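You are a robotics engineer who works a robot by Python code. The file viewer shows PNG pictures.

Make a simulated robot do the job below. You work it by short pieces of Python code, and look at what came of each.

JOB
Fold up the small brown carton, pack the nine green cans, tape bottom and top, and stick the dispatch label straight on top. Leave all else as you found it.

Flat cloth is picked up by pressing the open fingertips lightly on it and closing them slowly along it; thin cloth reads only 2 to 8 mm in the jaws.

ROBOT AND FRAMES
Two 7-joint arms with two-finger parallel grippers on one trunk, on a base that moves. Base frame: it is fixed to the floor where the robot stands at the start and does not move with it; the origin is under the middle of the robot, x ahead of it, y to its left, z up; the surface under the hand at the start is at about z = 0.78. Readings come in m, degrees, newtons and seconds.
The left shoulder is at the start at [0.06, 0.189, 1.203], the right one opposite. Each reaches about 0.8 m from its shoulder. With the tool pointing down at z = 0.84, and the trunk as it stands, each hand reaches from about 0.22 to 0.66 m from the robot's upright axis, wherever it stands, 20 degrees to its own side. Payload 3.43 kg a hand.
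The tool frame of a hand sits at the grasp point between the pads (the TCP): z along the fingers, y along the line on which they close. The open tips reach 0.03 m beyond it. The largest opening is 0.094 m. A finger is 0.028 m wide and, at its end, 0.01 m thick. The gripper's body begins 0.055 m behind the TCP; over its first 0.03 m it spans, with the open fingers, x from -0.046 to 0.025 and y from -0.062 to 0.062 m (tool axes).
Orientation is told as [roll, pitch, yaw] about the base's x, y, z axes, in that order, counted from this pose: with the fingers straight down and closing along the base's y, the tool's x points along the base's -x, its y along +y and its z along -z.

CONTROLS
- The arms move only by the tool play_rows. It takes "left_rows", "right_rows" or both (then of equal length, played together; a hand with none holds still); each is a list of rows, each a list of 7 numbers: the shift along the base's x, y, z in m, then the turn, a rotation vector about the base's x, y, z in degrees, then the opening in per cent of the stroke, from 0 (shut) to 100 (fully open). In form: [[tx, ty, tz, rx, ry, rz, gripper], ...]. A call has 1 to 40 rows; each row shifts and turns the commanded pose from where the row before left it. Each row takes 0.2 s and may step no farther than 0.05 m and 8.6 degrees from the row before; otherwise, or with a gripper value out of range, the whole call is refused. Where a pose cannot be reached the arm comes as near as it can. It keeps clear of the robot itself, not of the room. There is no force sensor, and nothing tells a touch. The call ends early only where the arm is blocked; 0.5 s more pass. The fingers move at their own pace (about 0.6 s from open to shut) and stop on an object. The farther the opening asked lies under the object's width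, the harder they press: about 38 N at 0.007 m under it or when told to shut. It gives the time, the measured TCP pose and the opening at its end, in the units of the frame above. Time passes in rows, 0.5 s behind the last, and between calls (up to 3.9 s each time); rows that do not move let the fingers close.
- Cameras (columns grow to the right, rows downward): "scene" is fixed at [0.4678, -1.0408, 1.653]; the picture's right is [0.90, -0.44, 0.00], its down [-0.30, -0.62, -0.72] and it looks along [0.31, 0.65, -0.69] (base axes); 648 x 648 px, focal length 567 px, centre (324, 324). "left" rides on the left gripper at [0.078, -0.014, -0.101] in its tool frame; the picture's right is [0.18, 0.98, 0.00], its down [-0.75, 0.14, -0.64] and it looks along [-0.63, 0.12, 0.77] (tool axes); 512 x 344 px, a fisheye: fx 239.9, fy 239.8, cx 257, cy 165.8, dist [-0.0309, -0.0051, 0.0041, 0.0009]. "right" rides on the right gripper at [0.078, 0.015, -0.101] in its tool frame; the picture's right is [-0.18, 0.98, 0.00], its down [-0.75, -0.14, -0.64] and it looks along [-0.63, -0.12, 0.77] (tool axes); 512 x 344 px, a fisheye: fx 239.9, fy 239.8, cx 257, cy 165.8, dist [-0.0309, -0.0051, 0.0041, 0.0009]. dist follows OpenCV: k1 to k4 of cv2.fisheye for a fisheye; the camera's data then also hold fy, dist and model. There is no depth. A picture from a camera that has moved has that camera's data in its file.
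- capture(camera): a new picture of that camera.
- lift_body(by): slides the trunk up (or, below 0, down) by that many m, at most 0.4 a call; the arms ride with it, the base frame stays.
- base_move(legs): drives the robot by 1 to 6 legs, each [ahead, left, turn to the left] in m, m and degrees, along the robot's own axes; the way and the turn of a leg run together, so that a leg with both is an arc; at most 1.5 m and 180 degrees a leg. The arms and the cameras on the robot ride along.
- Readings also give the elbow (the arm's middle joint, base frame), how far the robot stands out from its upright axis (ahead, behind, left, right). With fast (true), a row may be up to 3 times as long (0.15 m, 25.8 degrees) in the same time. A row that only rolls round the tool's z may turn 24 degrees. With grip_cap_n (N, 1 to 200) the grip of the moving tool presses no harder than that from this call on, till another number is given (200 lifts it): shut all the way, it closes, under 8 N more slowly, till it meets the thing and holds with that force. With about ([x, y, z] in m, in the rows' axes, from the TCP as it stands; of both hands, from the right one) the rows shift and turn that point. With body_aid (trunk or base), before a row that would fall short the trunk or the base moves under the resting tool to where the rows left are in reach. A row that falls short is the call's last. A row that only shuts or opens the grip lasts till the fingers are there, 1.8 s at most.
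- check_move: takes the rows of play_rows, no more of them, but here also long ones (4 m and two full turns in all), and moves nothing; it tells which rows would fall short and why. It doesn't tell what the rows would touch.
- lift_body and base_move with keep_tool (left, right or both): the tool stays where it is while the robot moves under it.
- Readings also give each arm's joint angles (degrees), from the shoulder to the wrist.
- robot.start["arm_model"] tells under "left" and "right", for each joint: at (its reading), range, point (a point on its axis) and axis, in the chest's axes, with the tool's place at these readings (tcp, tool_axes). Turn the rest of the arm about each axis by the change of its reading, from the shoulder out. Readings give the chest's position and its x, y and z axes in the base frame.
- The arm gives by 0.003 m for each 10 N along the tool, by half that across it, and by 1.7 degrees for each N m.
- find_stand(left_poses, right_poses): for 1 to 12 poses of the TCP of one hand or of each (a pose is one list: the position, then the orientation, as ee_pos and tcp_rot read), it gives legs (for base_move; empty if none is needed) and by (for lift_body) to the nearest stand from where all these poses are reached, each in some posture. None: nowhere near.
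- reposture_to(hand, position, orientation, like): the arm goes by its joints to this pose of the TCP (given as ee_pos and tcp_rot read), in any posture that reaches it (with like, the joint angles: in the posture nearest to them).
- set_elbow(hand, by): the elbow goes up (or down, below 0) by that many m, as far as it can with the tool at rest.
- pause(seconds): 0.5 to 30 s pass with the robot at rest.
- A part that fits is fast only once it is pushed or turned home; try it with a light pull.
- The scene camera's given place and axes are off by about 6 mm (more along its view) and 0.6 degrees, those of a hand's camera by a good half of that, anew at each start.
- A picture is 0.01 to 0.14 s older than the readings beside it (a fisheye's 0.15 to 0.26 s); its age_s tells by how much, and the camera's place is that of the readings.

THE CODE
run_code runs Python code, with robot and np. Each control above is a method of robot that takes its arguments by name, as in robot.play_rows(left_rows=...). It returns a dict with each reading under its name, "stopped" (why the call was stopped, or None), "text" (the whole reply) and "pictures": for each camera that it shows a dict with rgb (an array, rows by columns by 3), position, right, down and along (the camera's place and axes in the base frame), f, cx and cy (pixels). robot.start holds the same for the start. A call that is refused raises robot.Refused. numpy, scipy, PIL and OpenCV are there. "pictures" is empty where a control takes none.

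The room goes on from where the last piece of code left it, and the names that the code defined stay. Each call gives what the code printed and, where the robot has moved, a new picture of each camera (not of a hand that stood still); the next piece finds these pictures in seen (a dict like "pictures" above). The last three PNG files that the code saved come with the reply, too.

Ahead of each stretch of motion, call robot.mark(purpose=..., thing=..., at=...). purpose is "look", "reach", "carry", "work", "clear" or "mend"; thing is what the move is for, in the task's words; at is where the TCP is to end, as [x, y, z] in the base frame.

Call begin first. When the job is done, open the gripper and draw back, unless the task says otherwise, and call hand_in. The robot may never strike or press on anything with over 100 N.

Request:
begin()

```text
The code runs in /workdir/runs/start0.
time: 0.0
left_ee_pos: [0.4663, 0.3288, 1.0724]
left_tcp_rot: [-0.1, 0.0, -0.1]
left_gripper_width: 0.0939
left_joint angles: [19.1, 32.4, 5.5, 96.4, 0.0, 45.7, -19.1]
left_elbow: [0.2592, 0.2579, 1.4411]
right_ee_pos: [0.3371, -0.0931, 1.0296]
right_tcp_rot: [0.0, 0.0, 0.0]
right_gripper_width: 0.0939
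right_joint angles: [-18.9, 11.1, 23.6, 121.3, 0.0, 24.0, 18.9]
right_elbow: [0.2018, -0.1407, 1.4691]
trunk travel left (down, up): [-0.775, 0.215]
robot x, y, heading: [-0.0021, -0.0036, -0.1]
stands out: [0.517, 0.23, 0.391, 0.271]
chest position: [0.0015, 0.0006, 1.2021]
chest axes: [[1.0, 0.0, -0.0015], [0.0, 1.0, -0.0007], [0.0015, 0.0007, 1.0]]
at 0 s; pictures: scene, right, left
```

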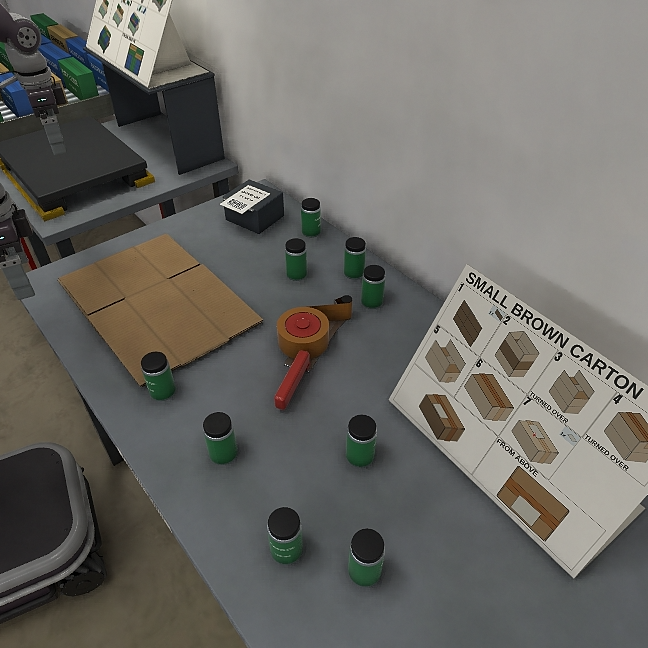

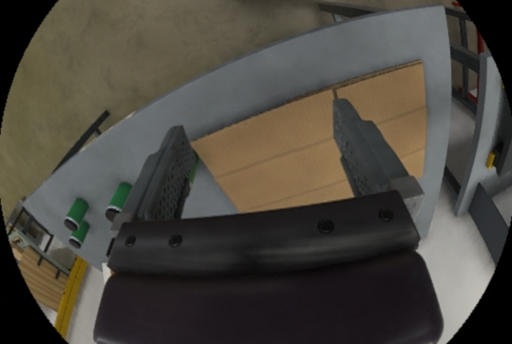

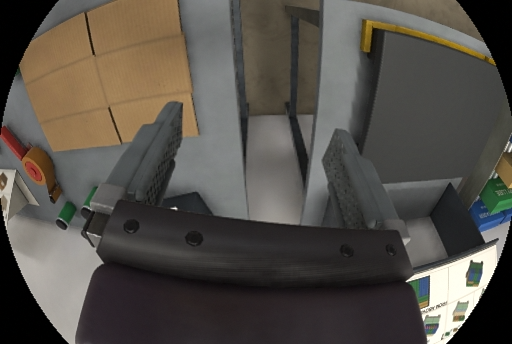

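```python
import cv2, json
from PIL import Image
print(robot.start.keys())
P=robot.start['pictures']
for k,v in P.items():
    print(k,{a:(b if a!='rgb' else b.shape) for a,b in v.items()})
print(robot.start['arm_model'])
def crop(img,x0,y0,x1,y1,s,name):
    im=Image.fromarray(img[y0:y1,x0:x1]).resize((int((x1-x0)*s),int((y1-y0)*s)),Image.LANCZOS); im.save(name)
sc=P['scene']['rgb']
crop(sc,380,250,648,590,4,'a.png')
crop(sc,40,170,400,430,3.5,'b.png')
print([m for m in dir(robot) if not m.startswith('_')])
```

```text
dict_keys(['stopped', 'text', 'time', 'left_ee_pos', 'left_tcp_rot', 'left_gripper_width', 'left_joint angles', 'left_elbow', 'right_ee_pos', 'right_tcp_rot', 'right_gripper_width', 'right_joint angles', 'right_elbow', 'trunk travel left (down, up)', 'robot x, y, heading', 'stands out', 'chest position', 'chest axes', 'pictures', 'arm_model'])
scene {'position': array([ 0.4678, -1.0408,  1.653 ]), 'right': array([ 0.8999, -0.4362,  0.    ]), 'down': array([-0.3023, -0.6237, -0.7208]), 'along': array([ 0.3144,  0.6486, -0.6931]), 'f': 567.3, 'cx': 324.0, 'cy': 324.0, 'age_s': 0.066, 'rgb': (648, 648, 3)}
right {'position': array([ 0.2593, -0.0801,  1.1325]), 'right': array([1.835e-01, 9.830e-01, 4.000e-04]), 'down': array([ 0.7543, -0.141 ,  0.6412]), 'along': array([ 0.6303, -0.1174, -0.7674]), 'f': 239.9, 'cx': 257.0, 'cy': 165.8, 'fy': 239.8, 'dist': array([-0.0309, -0.0051,  0.0041,  0.0009]), 'model': 'fisheye', 'age_s': 0.169, 'rgb': (344, 512, 3)}
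left {'position': array([0.3881, 0.3155, 1.1705]), 'right': array([-1.849e-01,  9.827e-01, -2.000e-04]), 'down': array([0.7543, 0.1421, 0.6409]), 'along': array([ 0.6299,  0.1183, -0.7676]), 'f': 239.9, 'cx': 257.0, 'cy': 165.8, 'fy': 239.8, 'dist': array([-0.0309, -0.0051,  0.0041,  0.0009]), 'model': 'fisheye', 'age_s': 0.234, 'rgb': (344, 512, 3)}
{'left': {'at': [19.05, 32.35, 5.46, 96.45, 0.01, 45.72, -19.06], 'range': [[-129.0, 129.0], [-18.0, 155.0], [-26.0, 95.0], [2.0, 147.0], [-164.0, 164.0], [-115.0, 55.0], [-172.0, 172.0]], 'point': [[0.0583, 0.1881, -0.0994], [0.0582, 0.188, 0.0006], [0.1383, 0.2157, 0.1349], [0.256, 0.2563, 0.2392], [0.3375, 0.2845, 0.2038], [0.4622, 0.3276, 0.0757], [0.4624, 0.3276, 0.0057]], 'axis': [[-0.0015, -0.0007, 1.0], [-0.3265, 0.9452, 0.0001], [-0.3265, 0.9452, 0.0001], [-0.3265, 0.9452, 0.0001], [-0.678, -0.2343, 0.6968], [-0.3266, 0.9452, 0.0], [-0.0019, -0.0007, 1.0]], 'slides': [False, False, False, False, False, False, False], 'tcp': [0.4626, 0.3277, -0.1293], 'tool_axes': [[-1.0, 0.0, -0.0019], [0.0, 1.0, 0.0007], [0.0019, 0.0007, -1.0]]}, 'right': {'at': [-18.87, 11.13, 23.57, 121.33, -0.03, 23.95, 18.88], 'range': [[-129.0, 129.0], [-18.0, 155.0], [-26.0, 95.0], [2.0, 147.0], [-164.0, 164.0], [-115.0, 55.0], [-172.0, 172.0]], 'point': [[0.0583, -0.1896, -0.0996], [0.0582, -0.1896, 0.0004], [0.0869, -0.1798, 0.1562], [0.1993, -0.1415, 0.2672], [0.2626, -0.1198, 0.2023], [0.3336, -0.0955, 0.0344], [0.3337, -0.0955, -0.0356]], 'axis': [[0.0015, 0.0007, -1.0], [-0.3234, 0.9463, 0.0002], [-0.3234, 0.9463, 0.0002], [-0.3234, 0.9463, 0.0002], [0.3859, 0.132, -0.9131], [-0.3237, 0.9461, 0.0], [0.0019, 0.0006, -1.0]], 'slides': [False, False, False, False, False, False, False], 'tcp': [0.334, -0.0954, -0.1706], 'tool_axes': [[-1.0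, -0.0001, -0.0019], [-0.0001, 1.0, 0.0006], [0.0019, 0.0006, -1.0]]}}
['Refused', 'start']
at 0 s; pictures: a.png, b.png
```

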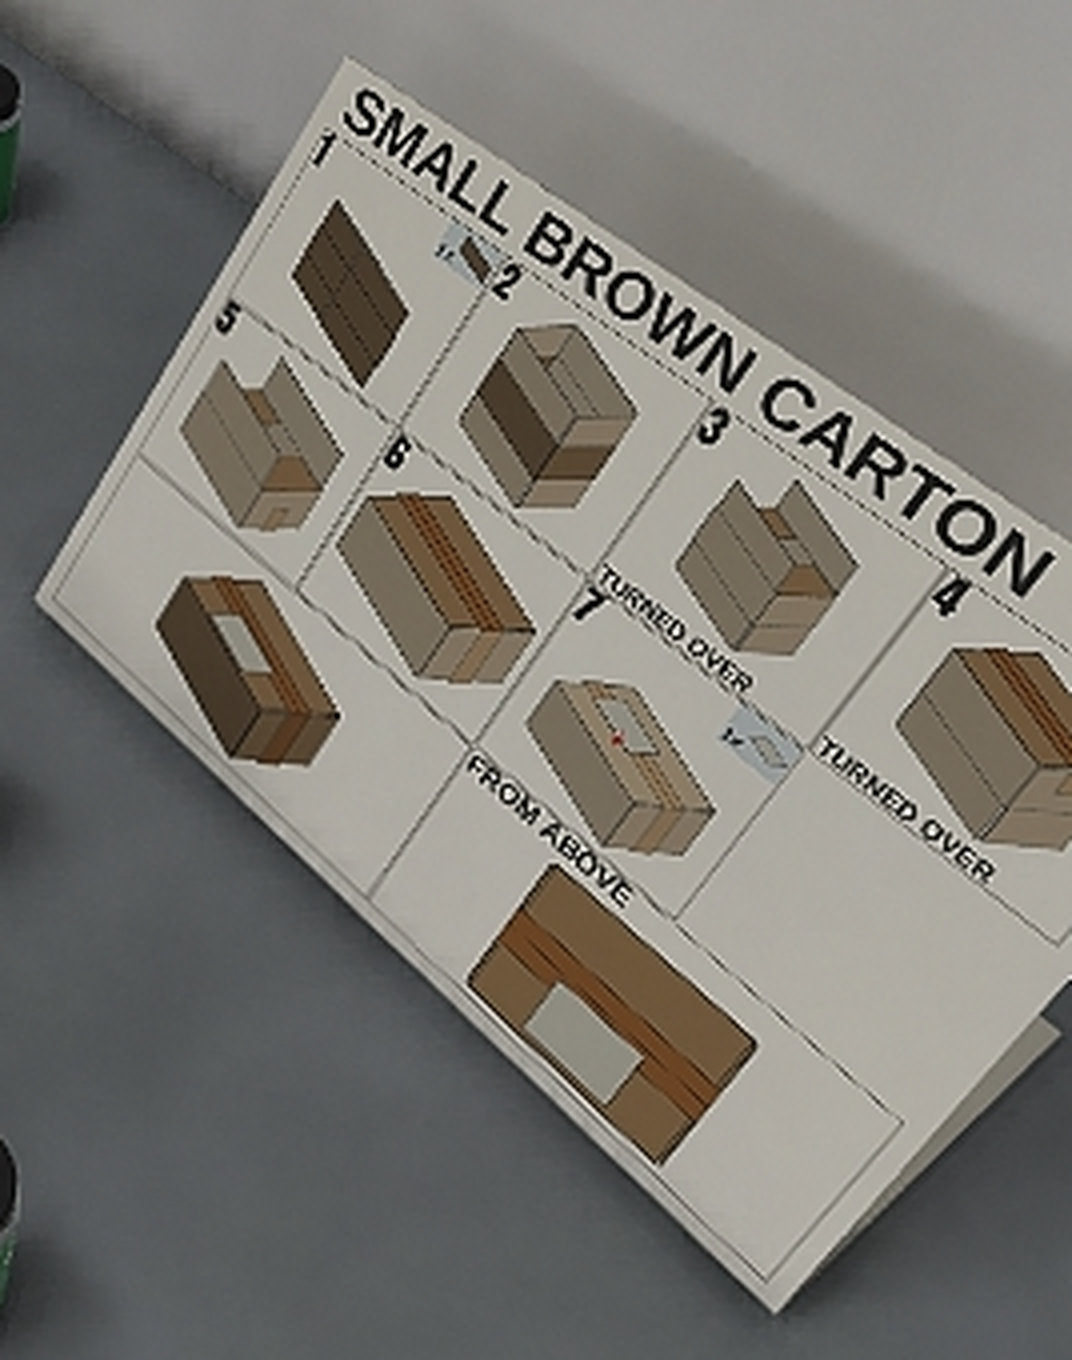

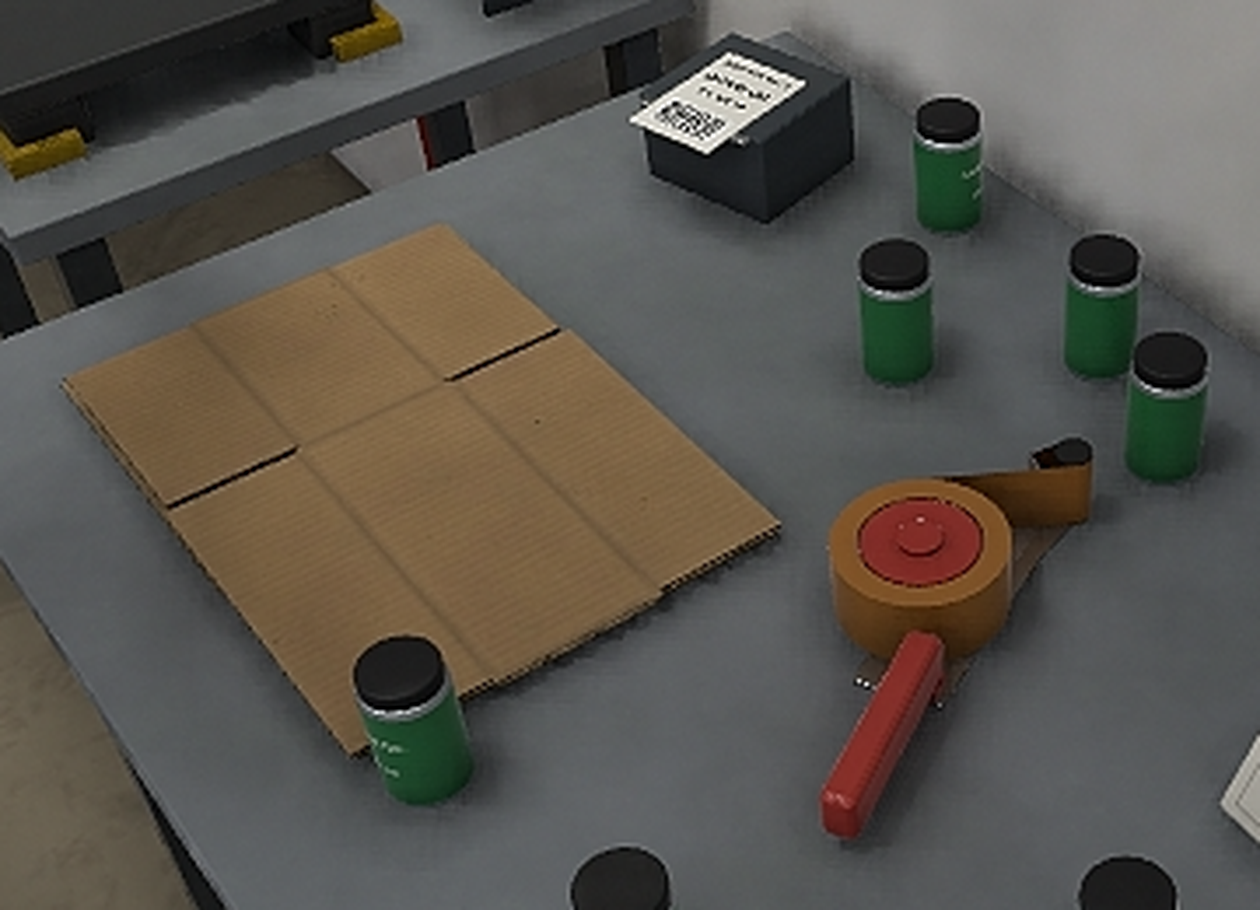

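```python
from scipy.spatial.transform import Rotation as R
def ray(cam,u,v):
    x=(u-cam['cx'])/cam['f']; y=(v-cam['cy'])/cam.get('fy',cam['f'])
    if cam.get('model')=='fisheye':
        td=np.hypot(x,y); k=cam['dist']; t=td
        for _ in range(20):
            t=td/(1+k[0]*t**2+k[1]*t**4+k[2]*t**6+k[3]*t**8)
        s=np.sin(t)/max(td,1e-9)
        d=np.array([x*s,y*s,np.cos(t)])
    else: d=np.array([x,y,1.0])
    w=d[0]*np.array(cam['right'])+d[1]*np.array(cam['down'])+d[2]*np.array(cam['along'])
    return w/np.linalg.norm(w)
def hit(cam,u,v,z):
    d=ray(cam,u,v); p=np.array(cam['position']); return p+d*(z-p[2])/d[2]
def proj(cam,X):
    X=np.asarray(X,float); D=X-np.array(cam['position'])
    x=D@np.array(cam['right']); y=D@np.array(cam['down']); z=D@np.array(cam['along'])
    if cam.get('model')=='fisheye':
        r=np.hypot(x,y); t=np.arctan2(r,z); k=cam['dist']
        td=t*(1+k[0]*t**2+k[1]*t**4+k[2]*t**6+k[3]*t**8); s=td/np.maximum(r,1e-9)
        return np.stack([cam['cx']+cam['f']*x*s,cam['cy']+cam['fy']*y*s],-1)
    return np.stack([cam['cx']+cam['f']*x/z,cam['cy']+cam['f']*y/z],-1)
def tri(obs):
    A=np.zeros((3,3)); b=np.zeros(3)
    for cam,u,v in obs:
        d=ray(cam,u,v); M=np.eye(3)-np.outer(d,d); A+=M; b+=M@np.array(cam['position'])
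    X=np.linalg.solve(A,b)
    return X,[np.round(proj(c,X)-[u,v],1) for c,u,v in obs]
def top(cam,z,x0,x1,y0,y1,res=0.001,name=None,grid=0.05,img=None):
    # picture up = +x, picture left = +y
    xs=np.arange(x1,x0,-res); ys=np.arange(y1,y0,-res)
    G=np.stack(np.broadcast_arrays(xs[:,None],ys[None,:],z),-1)
    uv=proj(cam,G).astype(np.float32)
    im=cv2.remap(cam['rgb'] if img is None else img,uv[...,0],uv[...,1],cv2.INTER_CUBIC).copy()
    if grid:
        ov=im.copy()
        for gx in np.arange(np.ceil(x0/grid)*grid,x1,grid):
            r=int(round((x1-gx)/res)); cv2.line(ov,(0,r),(im.shape[1],r),(0,255,255),1); cv2.putText(im,'%.2f'%gx,(2,r-2),0,0.4,(255,255,0),1);cv2.putText(ov,'%.2f'%gx,(2,r-2),0,0.4,(255,255,0),1)
        for gy in np.arange(np.ceil(y0/grid)*grid,y1,grid):
            c=int(round((y1-gy)/res)); cv2.line(ov,(c,0),(c,im.shape[0]),(0,255,255),1); cv2.putText(im,'%.2f'%gy,(c+2,12),0,0.4,(255,255,0),1);cv2.putText(ov,'%.2f'%gy,(c+2,12),0,0.4,(255,255,0),1)
        im=cv2.addWeighted(im,0.75,ov,0.25,0)
    if name: Image.fromarray(im).save(name)
    return im
def avg(camname,n=6):
    ims=[]
    for i in range(n):
        c=robot.capture(camera=camname)['pictures'][camname]; ims.append(c['rgb'].astype(float))
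    c=dict(c); c['rgb']=np.clip(np.mean(ims,0),0,255).astype(np.uint8); return c
S0=avg('scene'); L0=avg('left'); R0=avg('right')
top(S0,0.78,0.2,1.15,-0.95,0.35,0.001,'a.png')
top(L0,0.78,0.2,1.0,-0.5,0.5,0.001,'b.png')
top(R0,0.78,0.2,1.0,-0.6,0.4,0.001,'c.png')
```

```text
at 0 s; pictures: a.png, b.png, c.png
```

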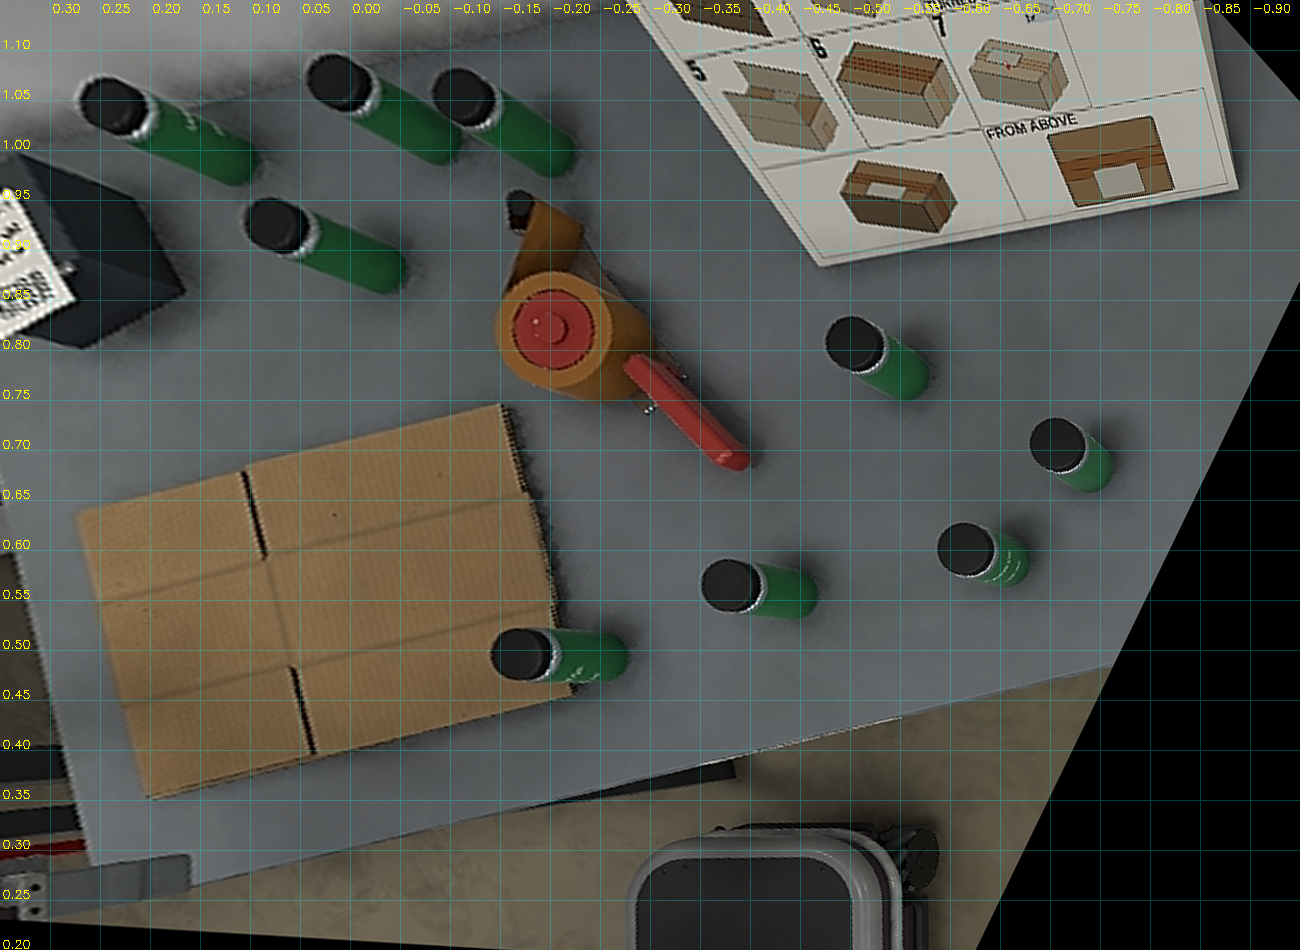

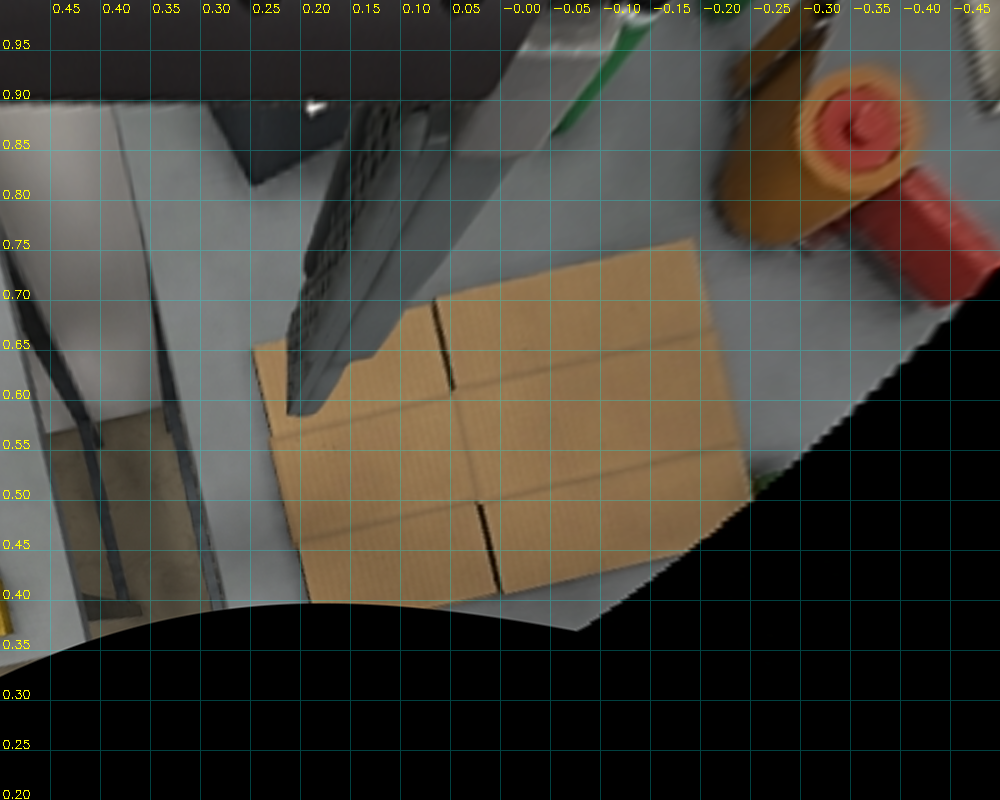

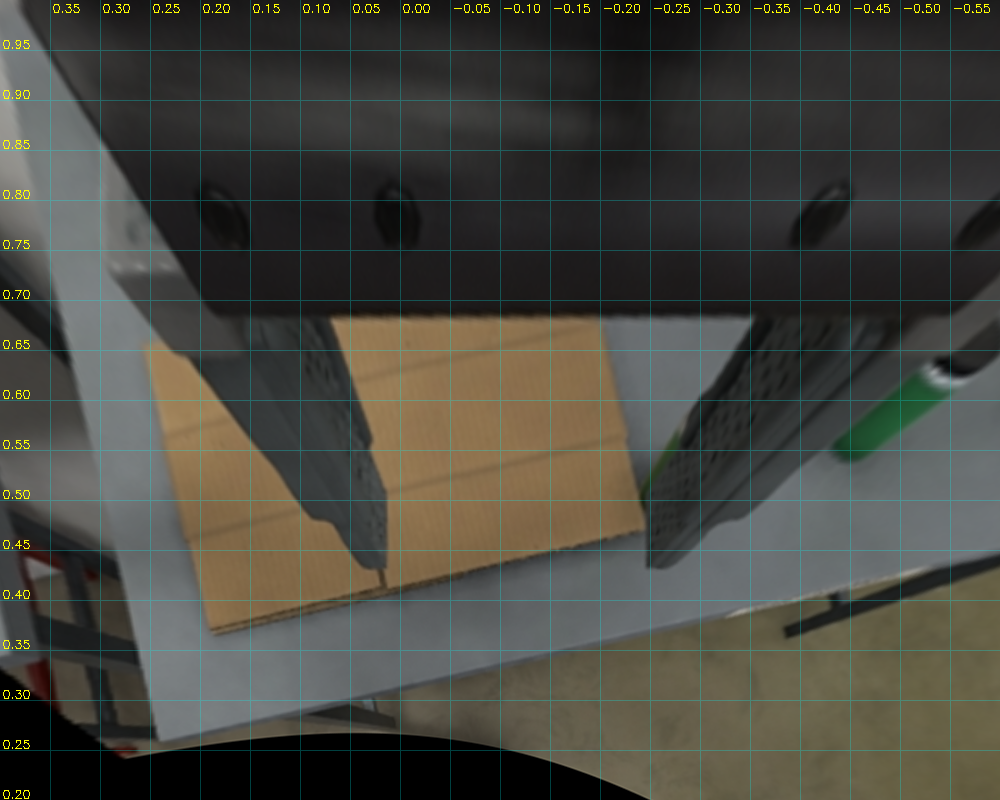

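```python
def px(cam,x,y,z=0.78): 
    u=proj(cam,[x,y,z]); return (cam,u[0],u[1])
pts={'A':[px(S0,.591,.085),px(L0,.610,.047)],'B':[px(S0,.482,.058),px(L0,.497,.020)],
'C':[px(S0,.396,.037),px(L0,.406,-.001),px(R0,.412,.015)],'D':[px(S0,.636,.273),px(L0,.655,.247),px(R0,.655,.256)],
'E':[px(S0,.745,-.152),px(L0,.762,-.193)],'F':[px(S0,.355,.204),px(R0,.368,.188)],'G':[px(S0,.455,-.222),px(R0,.470,-.245)]}
for k,o in pts.items():
    X,e=tri(o); print(k,X.round(4),e)
crop(S0['rgb'],260,280,370,420,9,'a.png')
crop(S0['rgb'],210,170,330,250,10,'b.png')
crop(L0['rgb'],0,90,110,240,8,'c.png')
```

```text
A [0.5927 0.0616 0.8008] [array([ 1.6, -1.4]), array([-0.2, -2.5])]
B [0.4864 0.035  0.7997] [array([ 2. , -1.1]), array([-0.1, -2.6])]
C [0.4022 0.0119 0.7989] [array([ 2.3, -0.1]), array([-0.9, -1.4]), array([ 1.2, -1.1])]
D [0.6381 0.247  0.7964] [array([ 2.1, -0.2]), array([-1.4, -2.7]), array([1.9, 0. ])]
E [ 0.7416 -0.1685  0.798 ] [array([ 0.7, -0.8]), array([-0.1, -0.9])]
F [0.3589 0.1667 0.8069] [array([ 0.1, -0.3]), array([-0.3, -0.4])]
G [ 0.4571 -0.2372  0.7978] [array([ 0.7, -0.8]), array([-0.7, -1. ])]
at 0 s; pictures: a.png, b.png, c.png
```

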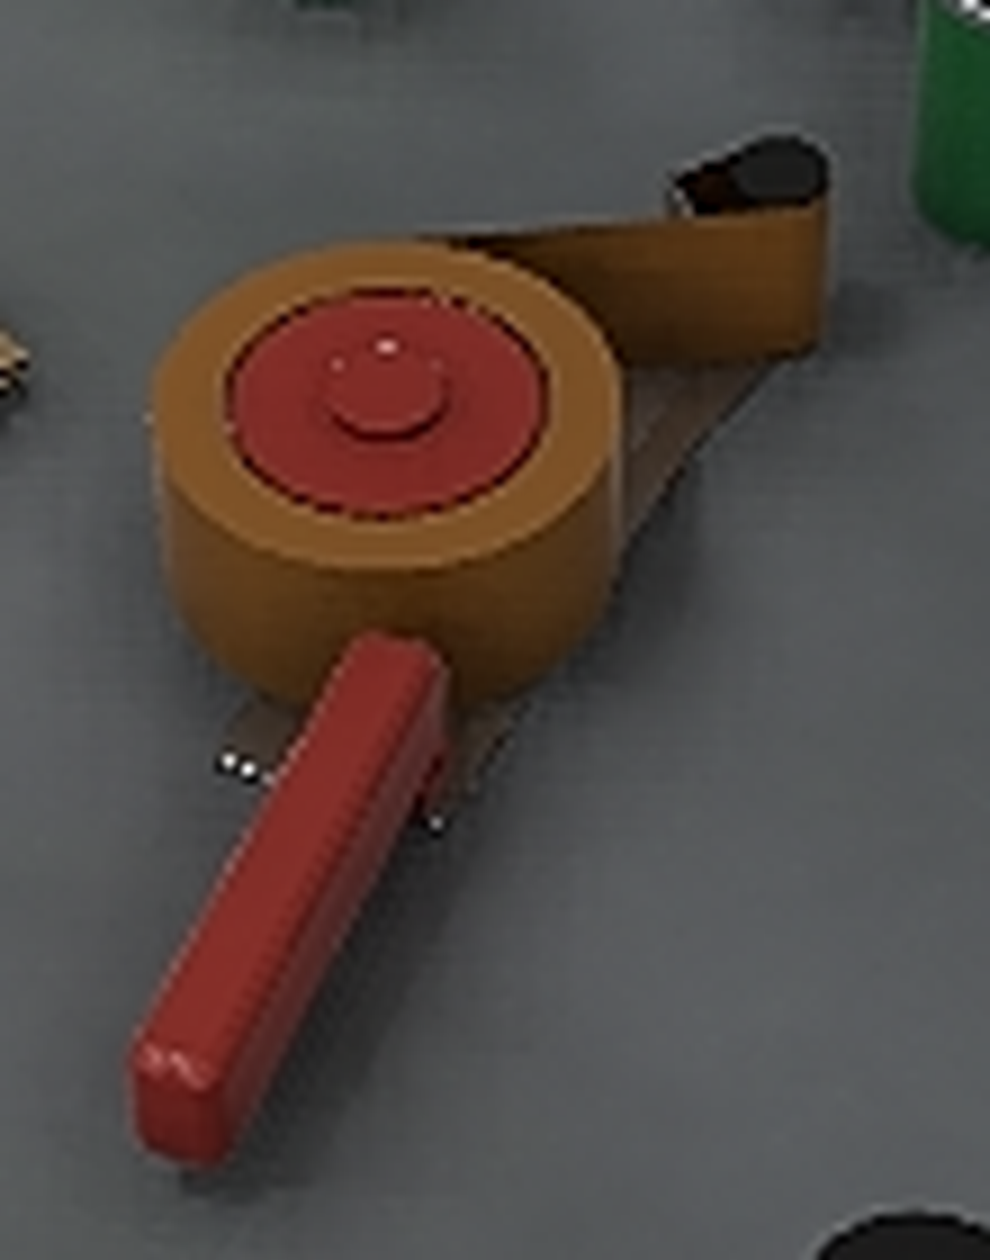

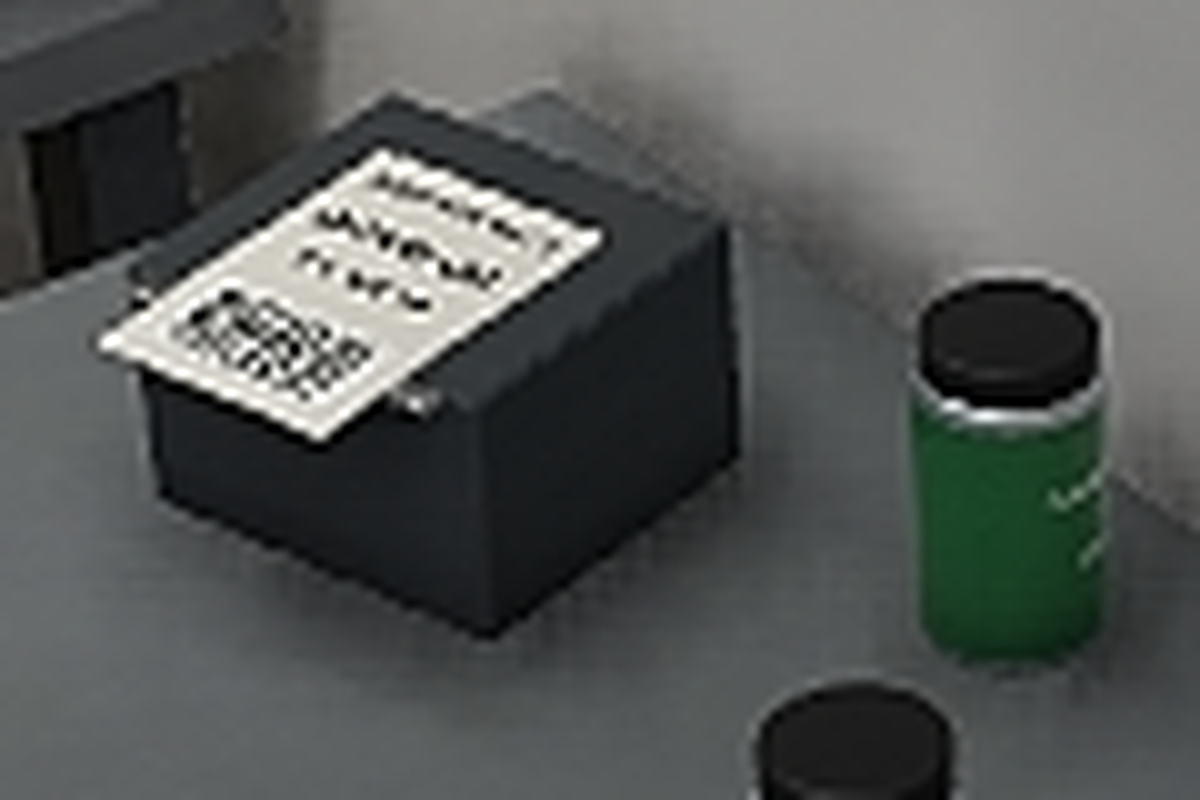

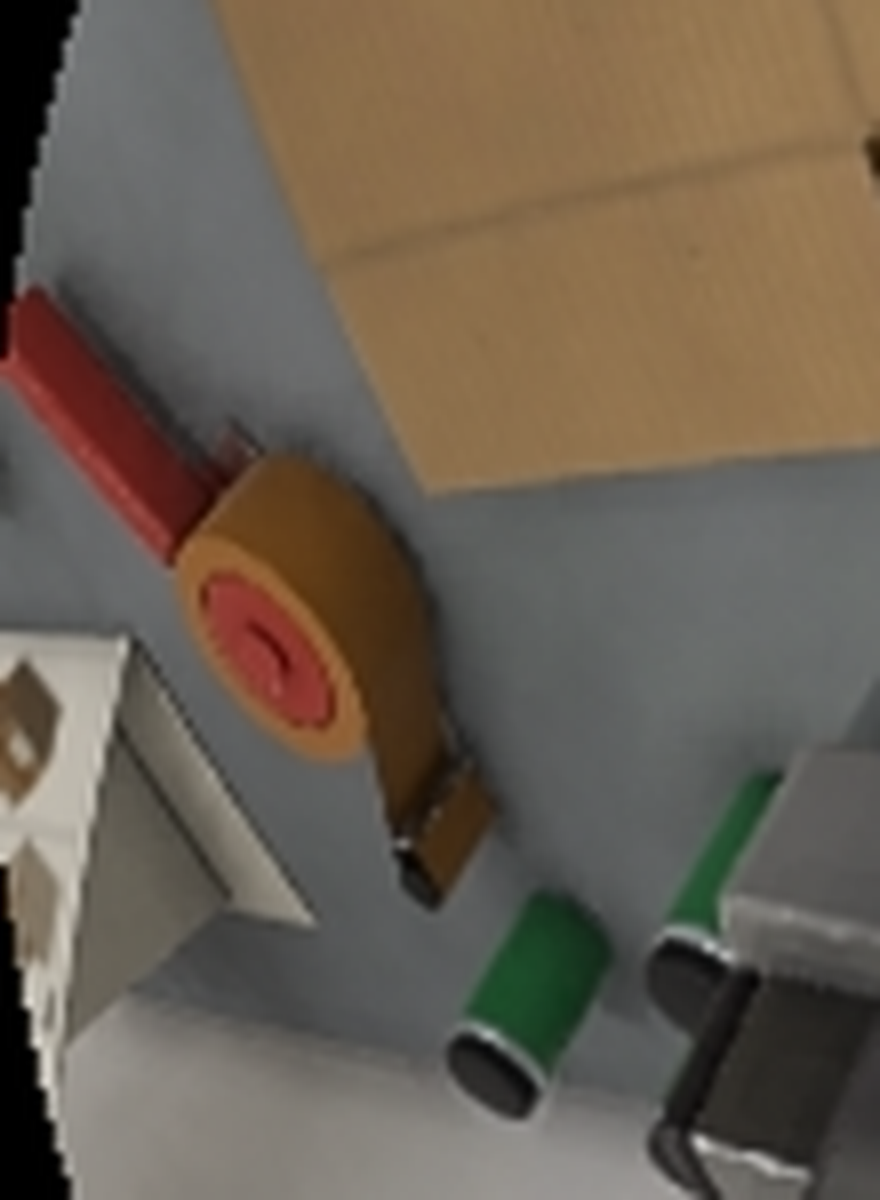

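```python
S0=avg('scene',12); R0=avg('right',12); L0=avg('left',12)
crop(R0['rgb'],180,45,440,165,5.5,'a.png')
crop(S0['rgb'],45,225,275,400,6,'b.png')
# rectify sheet
src=np.float32([[466.5,264.3],[388.7,400.5],[574.2,577.5],[0,0]])
# top right corner from line intersection is off picture; use plane fit instead
BL=hit(S0,388.7,400.5,0.785); BR=hit(S0,574.2,577.5,0.785); print(BL,BR,np.linalg.norm(BR-BL))
e1=(BR-BL)/np.linalg.norm(BR-BL)
d=ray(S0,466.5,264.3); p=S0['position']; t=((BL-p)@e1)/(d@e1); TL=p+t*d; print(TL,np.linalg.norm(TL-BL))
e2=(TL-BL); H=np.linalg.norm(e2); e2/=H; W=np.linalg.norm(BR-BL)
res=0.0003
a=np.arange(0,W,res); b=np.arange(H,0,-res)
G=BL+a[None,:,None]*e1+b[:,None,None]*e2
uv=proj(S0,G).astype(np.float32)
Image.fromarray(cv2.remap(S0['rgb'],uv[...,0],uv[...,1],cv2.INTER_CUBIC)).save('c.png')
```

```text
[ 0.88106164 -0.47544486  0.785     ] [ 0.96046135 -0.88902078  0.785     ] 0.4211286662285713
[ 1.02989658 -0.44687102  1.0467143 ] 0.3024279652695212
at 0 s; pictures: a.png, b.png, c.png
```

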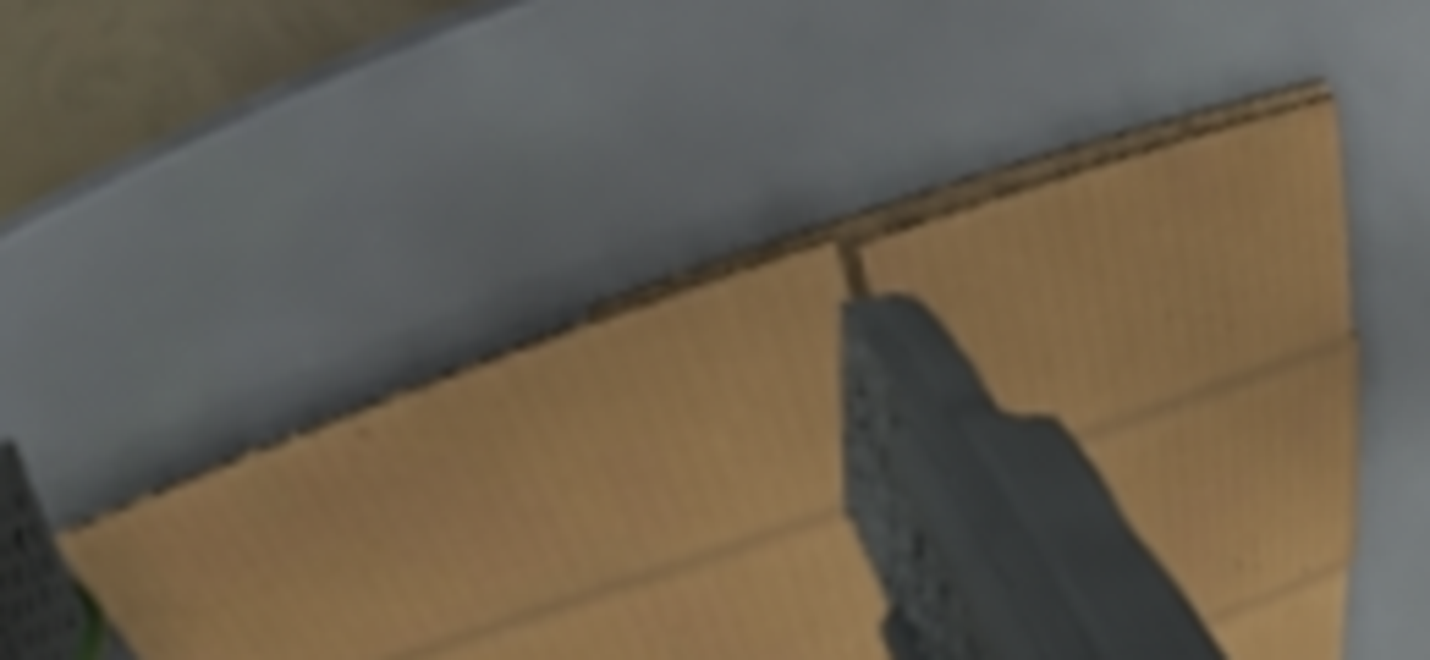

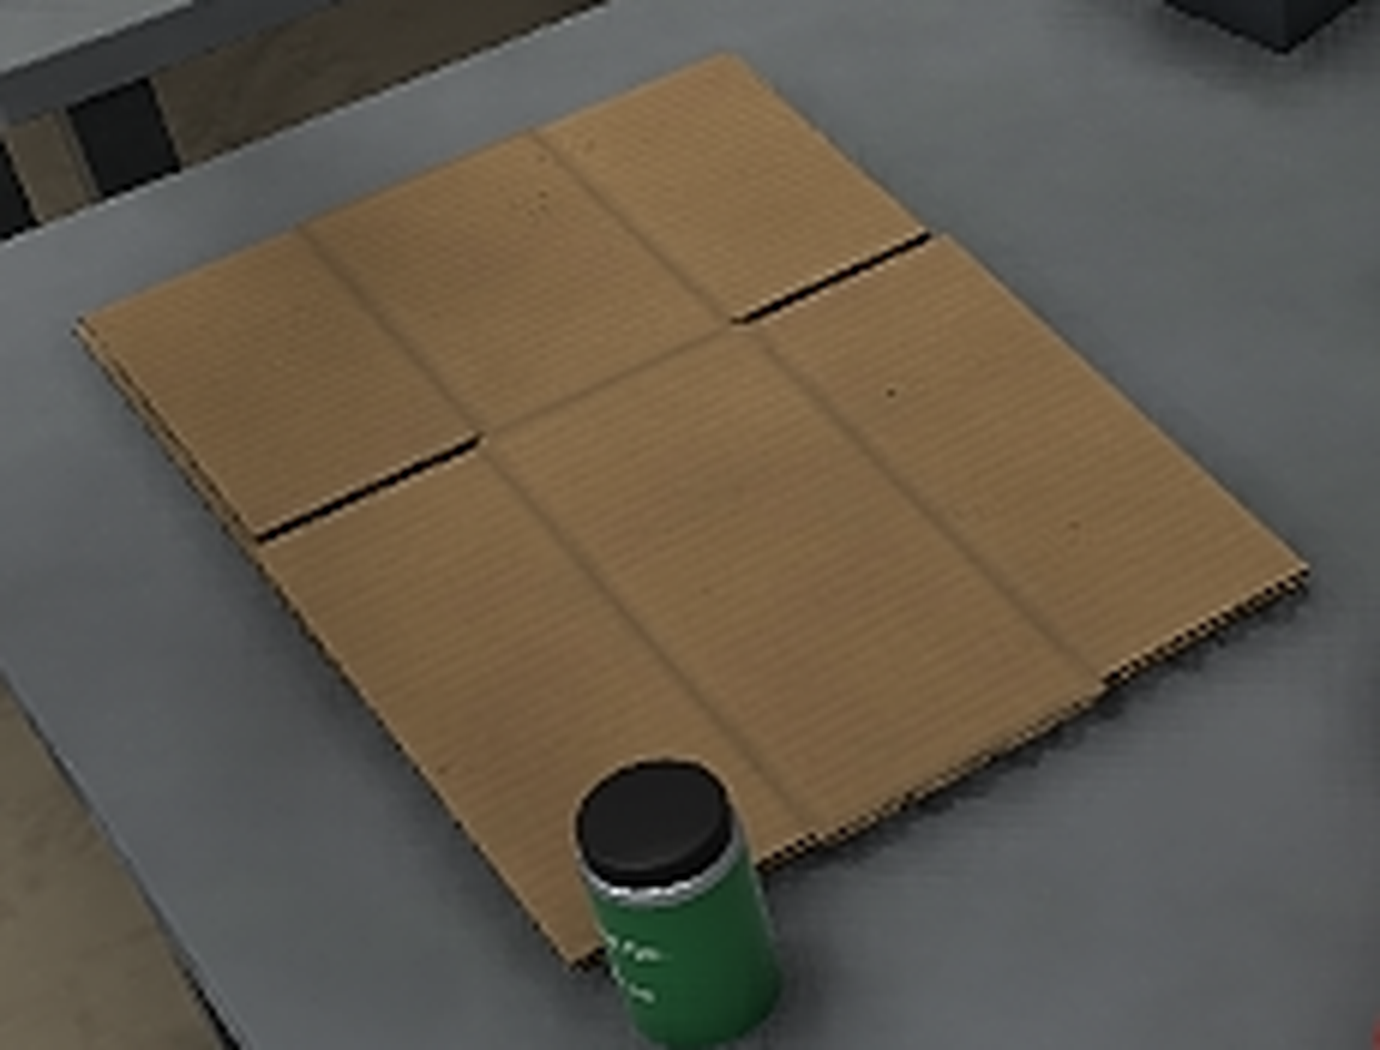

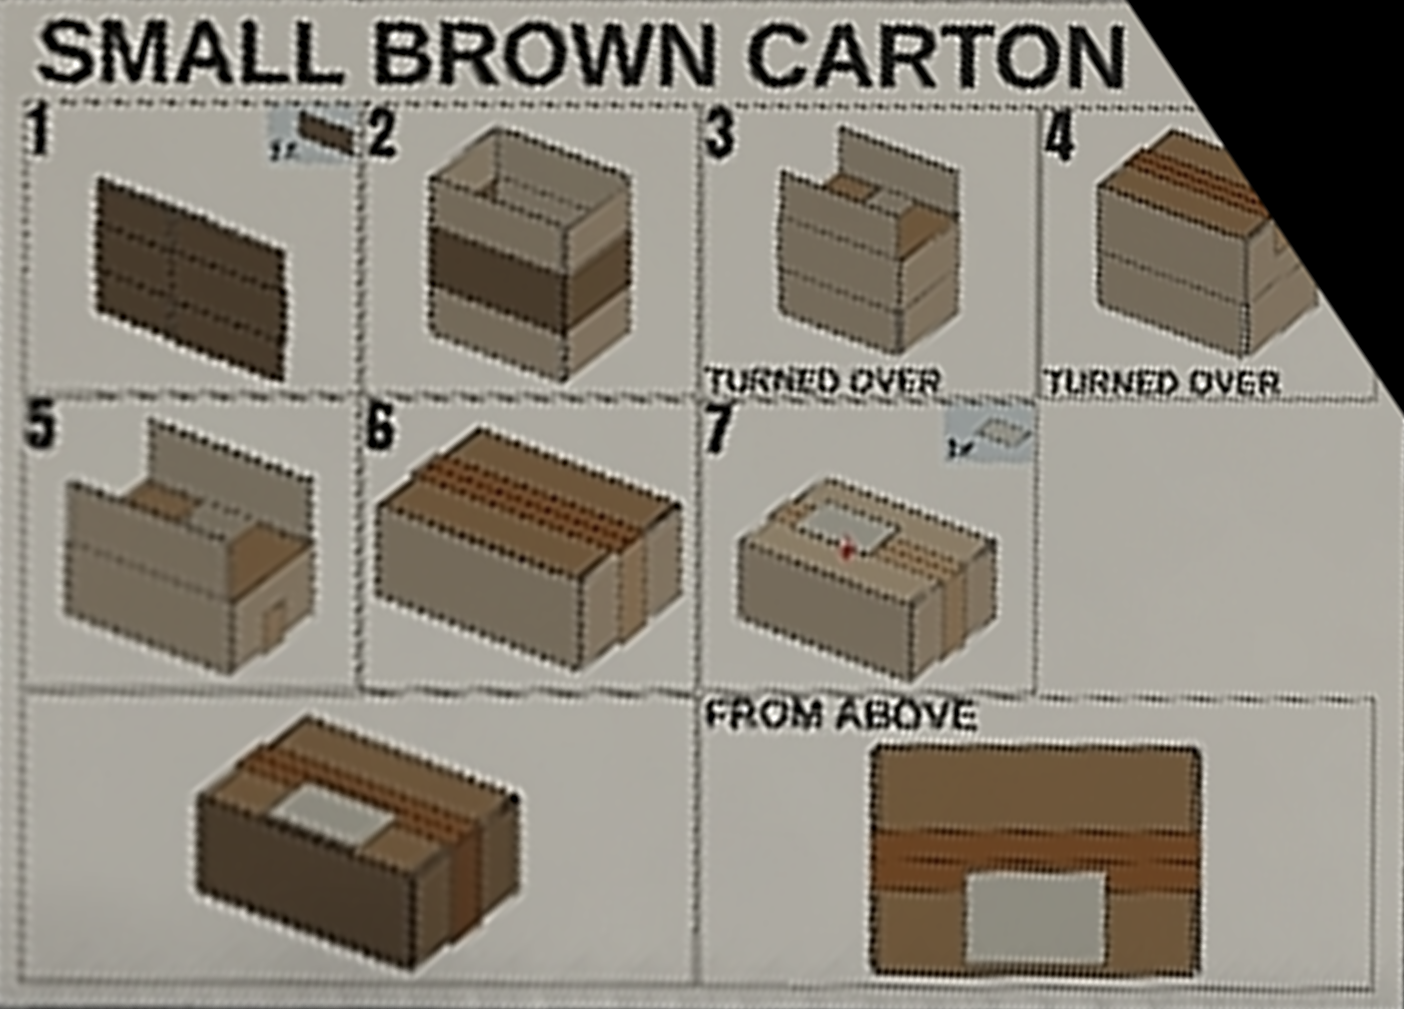

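```python
RT0=np.diag([-1.,1,-1])
def rot(rpy): return R.from_euler('xyz',rpy,degrees=True).as_matrix()@RT0
def rpy(M): return R.from_matrix(M@RT0).as_euler('xyz',degrees=True)
def planeview(cam,O,e1,e2,a0,a1,b0,b1,res,name=None,grid=0.01):
    a=np.arange(a0,a1,res); b=np.arange(b1,b0,-res)
    G=np.array(O)+a[None,:,None]*np.array(e1)+b[:,None,None]*np.array(e2)
    uv=proj(cam,G).astype(np.float32)
    im=cv2.remap(cam['rgb'],uv[...,0],uv[...,1],cv2.INTER_CUBIC).copy()
    if grid:
        ov=im.copy()
        for g in np.arange(np.ceil(a0/grid)*grid,a1,grid):
            c=int(round((g-a0)/res)); cv2.line(ov,(c,0),(c,im.shape[0]),(0,255,255),1)
        for g in np.arange(np.ceil(b0/grid)*grid,b1,grid):
            r=int(round((b1-g)/res)); cv2.line(ov,(0,r),(im.shape[1],r),(0,255,255),1)
        im=cv2.addWeighted(im,0.8,ov,0.2,0)
        for g in np.arange(np.ceil(a0/grid)*grid,a1,grid):
            c=int(round((g-a0)/res)); cv2.putText(im,'%d'%round(g*1000),(c+2,12),0,0.38,(255,255,0),1)
        for g in np.arange(np.ceil(b0/grid)*grid,b1,grid):
            r=int(round((b1-g)/res)); cv2.putText(im,'%d'%round(g*1000),(2,r-2),0,0.38,(255,255,0),1)
    if name: Image.fromarray(im).save(name)
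    return im
st=robot.start
M=rot(st['left_tcp_rot']); p=np.array(st['left_ee_pos'])
i1=planeview(L0,p+0.047*M[:,1],M[:,0],-M[:,2],-0.04,0.05,-0.045,0.07,0.0002)
i2=planeview(L0,p-0.047*M[:,1],M[:,0],-M[:,2],-0.04,0.05,-0.045,0.07,0.0002)
Image.fromarray(np.clip(np.hstack([i1,i2])*1.4,0,255).astype(np.uint8)).save('a.png')
im=np.clip(S0['rgb']*1.4,0,255).astype(np.uint8)
a=cv2.resize(im[0:170,0:100],None,fx=5,fy=5,interpolation=cv2.INTER_CUBIC); b=cv2.resize(im[150:320,0:100],None,fx=5,fy=5,interpolation=cv2.INTER_CUBIC)
Image.fromarray(np.hstack([a,b])).save('b.png')
AM=st['arm_model']
def fk(side,q,pts=False):
    m=AM[side]; Rm=np.eye(3); t=np.zeros(3); P=[];A=[]
    for i in range(7):
        ax=np.array(m['axis'][i]); ax=ax/np.linalg.norm(ax); pt=np.array(m['point'][i])
        P.append(Rm@pt+t); A.append(Rm@ax)
        Ri=R.from_rotvec(ax*np.radians(q[i]-m['at'][i])).as_matrix()
        t=t+Rm@(pt-Ri@pt); Rm=Rm@Ri
    X=Rm@np.array(m['tcp'])+t; T=Rm@np.array(m['tool_axes']).T
    return (X,T,np.array(P),np.array(A)) if pts else (X,T)
print(fk('left',st['left_joint angles']))
print(st['text'])
```

```text
(array([ 0.4625595 ,  0.32810812, -0.12972206]), array([[-1.00000063e+00, -5.26688882e-05,  1.52926469e-03],
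       [-5.29221952e-05,  9.99999996e-01,  7.04145105e-04],
       [-1.52930196e-03,  7.04064111e-04, -1.00000063e+00]]))
time: 0.0
left_ee_pos: [0.4663, 0.3288, 1.0724]
left_tcp_rot: [-0.1, 0.0, -0.1]
left_gripper_width: 0.0939
left_joint angles: [19.1, 32.4, 5.5, 96.4, 0.0, 45.7, -19.1]
left_elbow: [0.2592, 0.2579, 1.4411]
right_ee_pos: [0.3371, -0.0931, 1.0296]
right_tcp_rot: [0.0, 0.0, 0.0]
right_gripper_width: 0.0939
right_joint angles: [-18.9, 11.1, 23.6, 121.3, 0.0, 24.0, 18.9]
right_elbow: [0.2018, -0.1407, 1.4691]
trunk travel left (down, up): [-0.775, 0.215]
robot x, y, heading: [-0.0021, -0.0036, -0.1]
stands out: [0.517, 0.23, 0.391, 0.271]
chest position: [0.0015, 0.0006, 1.2021]
chest axes: [[1.0, 0.0, -0.0015], [0.0, 1.0, -0.0007], [0.0015, 0.0007, 1.0]]
at 0 s; pictures: a.png, b.png
```

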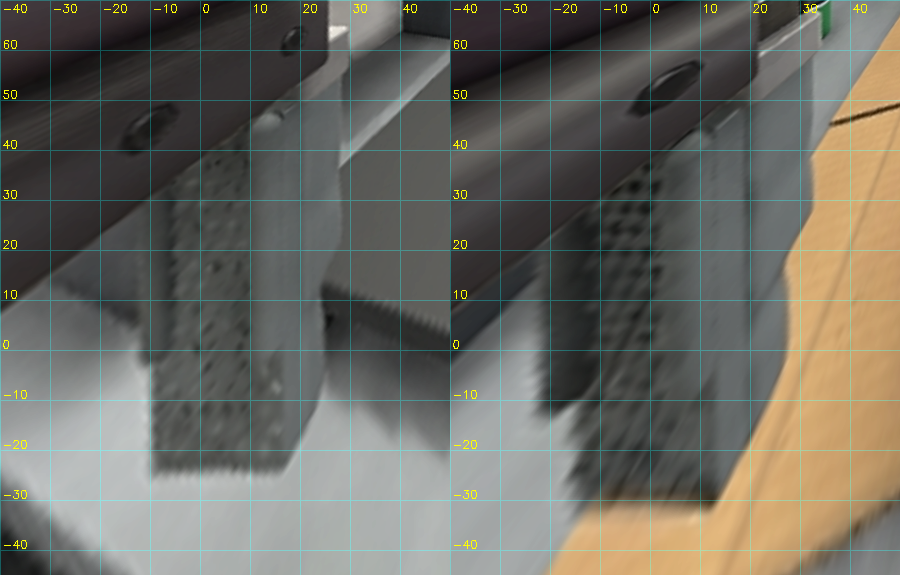

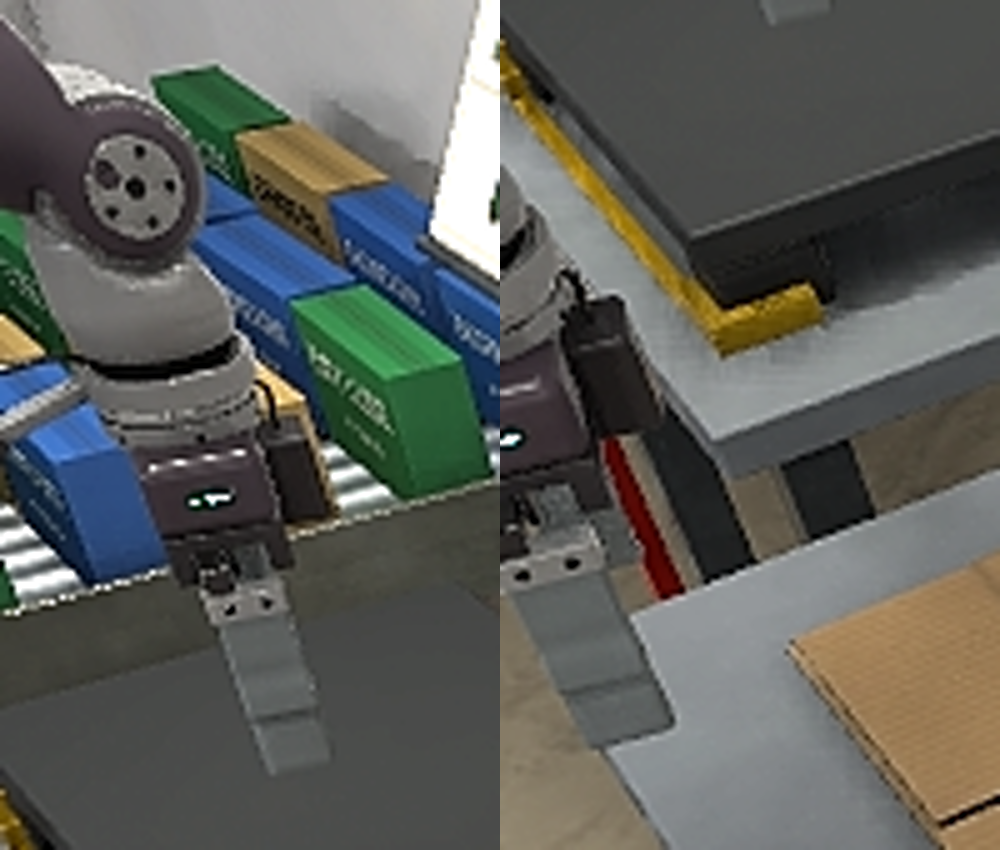

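```python
TH=np.radians(12.9); U=np.array([np.cos(TH),np.sin(TH),0]); V=np.array([-np.sin(TH),np.cos(TH),0]); Z=np.array([0,0,1.])
def W(u,v,z): return u*U+v*V+z*Z
def T(p): p=np.asarray(p); return np.array([p@U,p@V,p[2]])
RW=np.array([U,V,Z]).T
print('leg',T(hit(S0,118,462,0.0)),'wheel',hit(S0,88,577,0.06),'deck',hit(S0,80,470,0.25),hit(S0,85,545,0.25))
caps=[(153.5,361),(217.5,423.5),(284,524),(367,546),(362,426),(374,273),(355.5,243.5),(296,244.5),(311,203.5)]
for c in caps: print(T(hit(S0,c[0],c[1],0.783+0.1)).round(3))
im=np.clip(S0['rgb']*1.8,0,255).astype(np.uint8)
crop(im,0,380,260,648,4,'a.png')
crop(np.clip(R0['rgb']*1.4,0,255).astype(np.uint8),0,0,512,344,2.6,'b.png')
from scipy.optimize import least_squares
def ik(side,X,Tm,q0=None,chest=None):
    m=AM[side]; lo=np.array([r[0] for r in m['range']],float); hi=np.array([r[1] for r in m['range']],float)
    cp,cR=chest
    Xc=cR.T@(np.asarray(X)-cp); Tc=cR.T@Tm
    if q0 is None: q0=np.array(m['at'])
    q0=np.clip(q0,lo+1.01,hi-1.01)
    def f(q):
        x,t=fk(side,q); return np.r_[(x-Xc)*1000,np.degrees(R.from_matrix(t@Tc.T).as_rotvec())*3,(q-q0)*0.003]
    s=least_squares(f,q0,bounds=(lo+1,hi-1)); r=f(s.x)
    return s.x,np.linalg.norm(r[:3]),np.linalg.norm(r[3:6])/3
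def chest_at(u,v,z,hd=12.9): return (W(u,v,z),R.from_euler('z',hd,degrees=True).as_matrix())
def tool(zd,xd):
    # tool orientation from its z and (roughly) x directions, both in table axes
    z=RW@np.array(zd,float); z/=np.linalg.norm(z); x=RW@np.array(xd,float); x=x-(x@z)*z; x/=np.linalg.norm(x)
    return np.array([x,np.cross(z,x),z]).T
print('carton centre',T([0.5557,0.0049,0.79]))
```

```text
leg [ 3.42687003e-01  1.33318374e-01 -2.22044605e-16] wheel [ 0.16196604 -0.17422374  0.06      ] deck [0.22754828 0.03818818 0.25      ] [ 0.20490777 -0.19171339  0.25      ]
[ 0.42  -0.375  0.883]
[ 0.439 -0.57   0.883]
[ 0.421 -0.781  0.883]
[ 0.493 -0.88   0.883]
[ 0.622 -0.723  0.883]
[ 0.909 -0.438  0.883]
[ 0.948 -0.332  0.883]
[ 0.84  -0.249  0.883]
[ 0.973 -0.133  0.883]
carton centre [ 0.54276872 -0.11928376  0.79      ]
at 0 s; pictures: a.png, b.png
```

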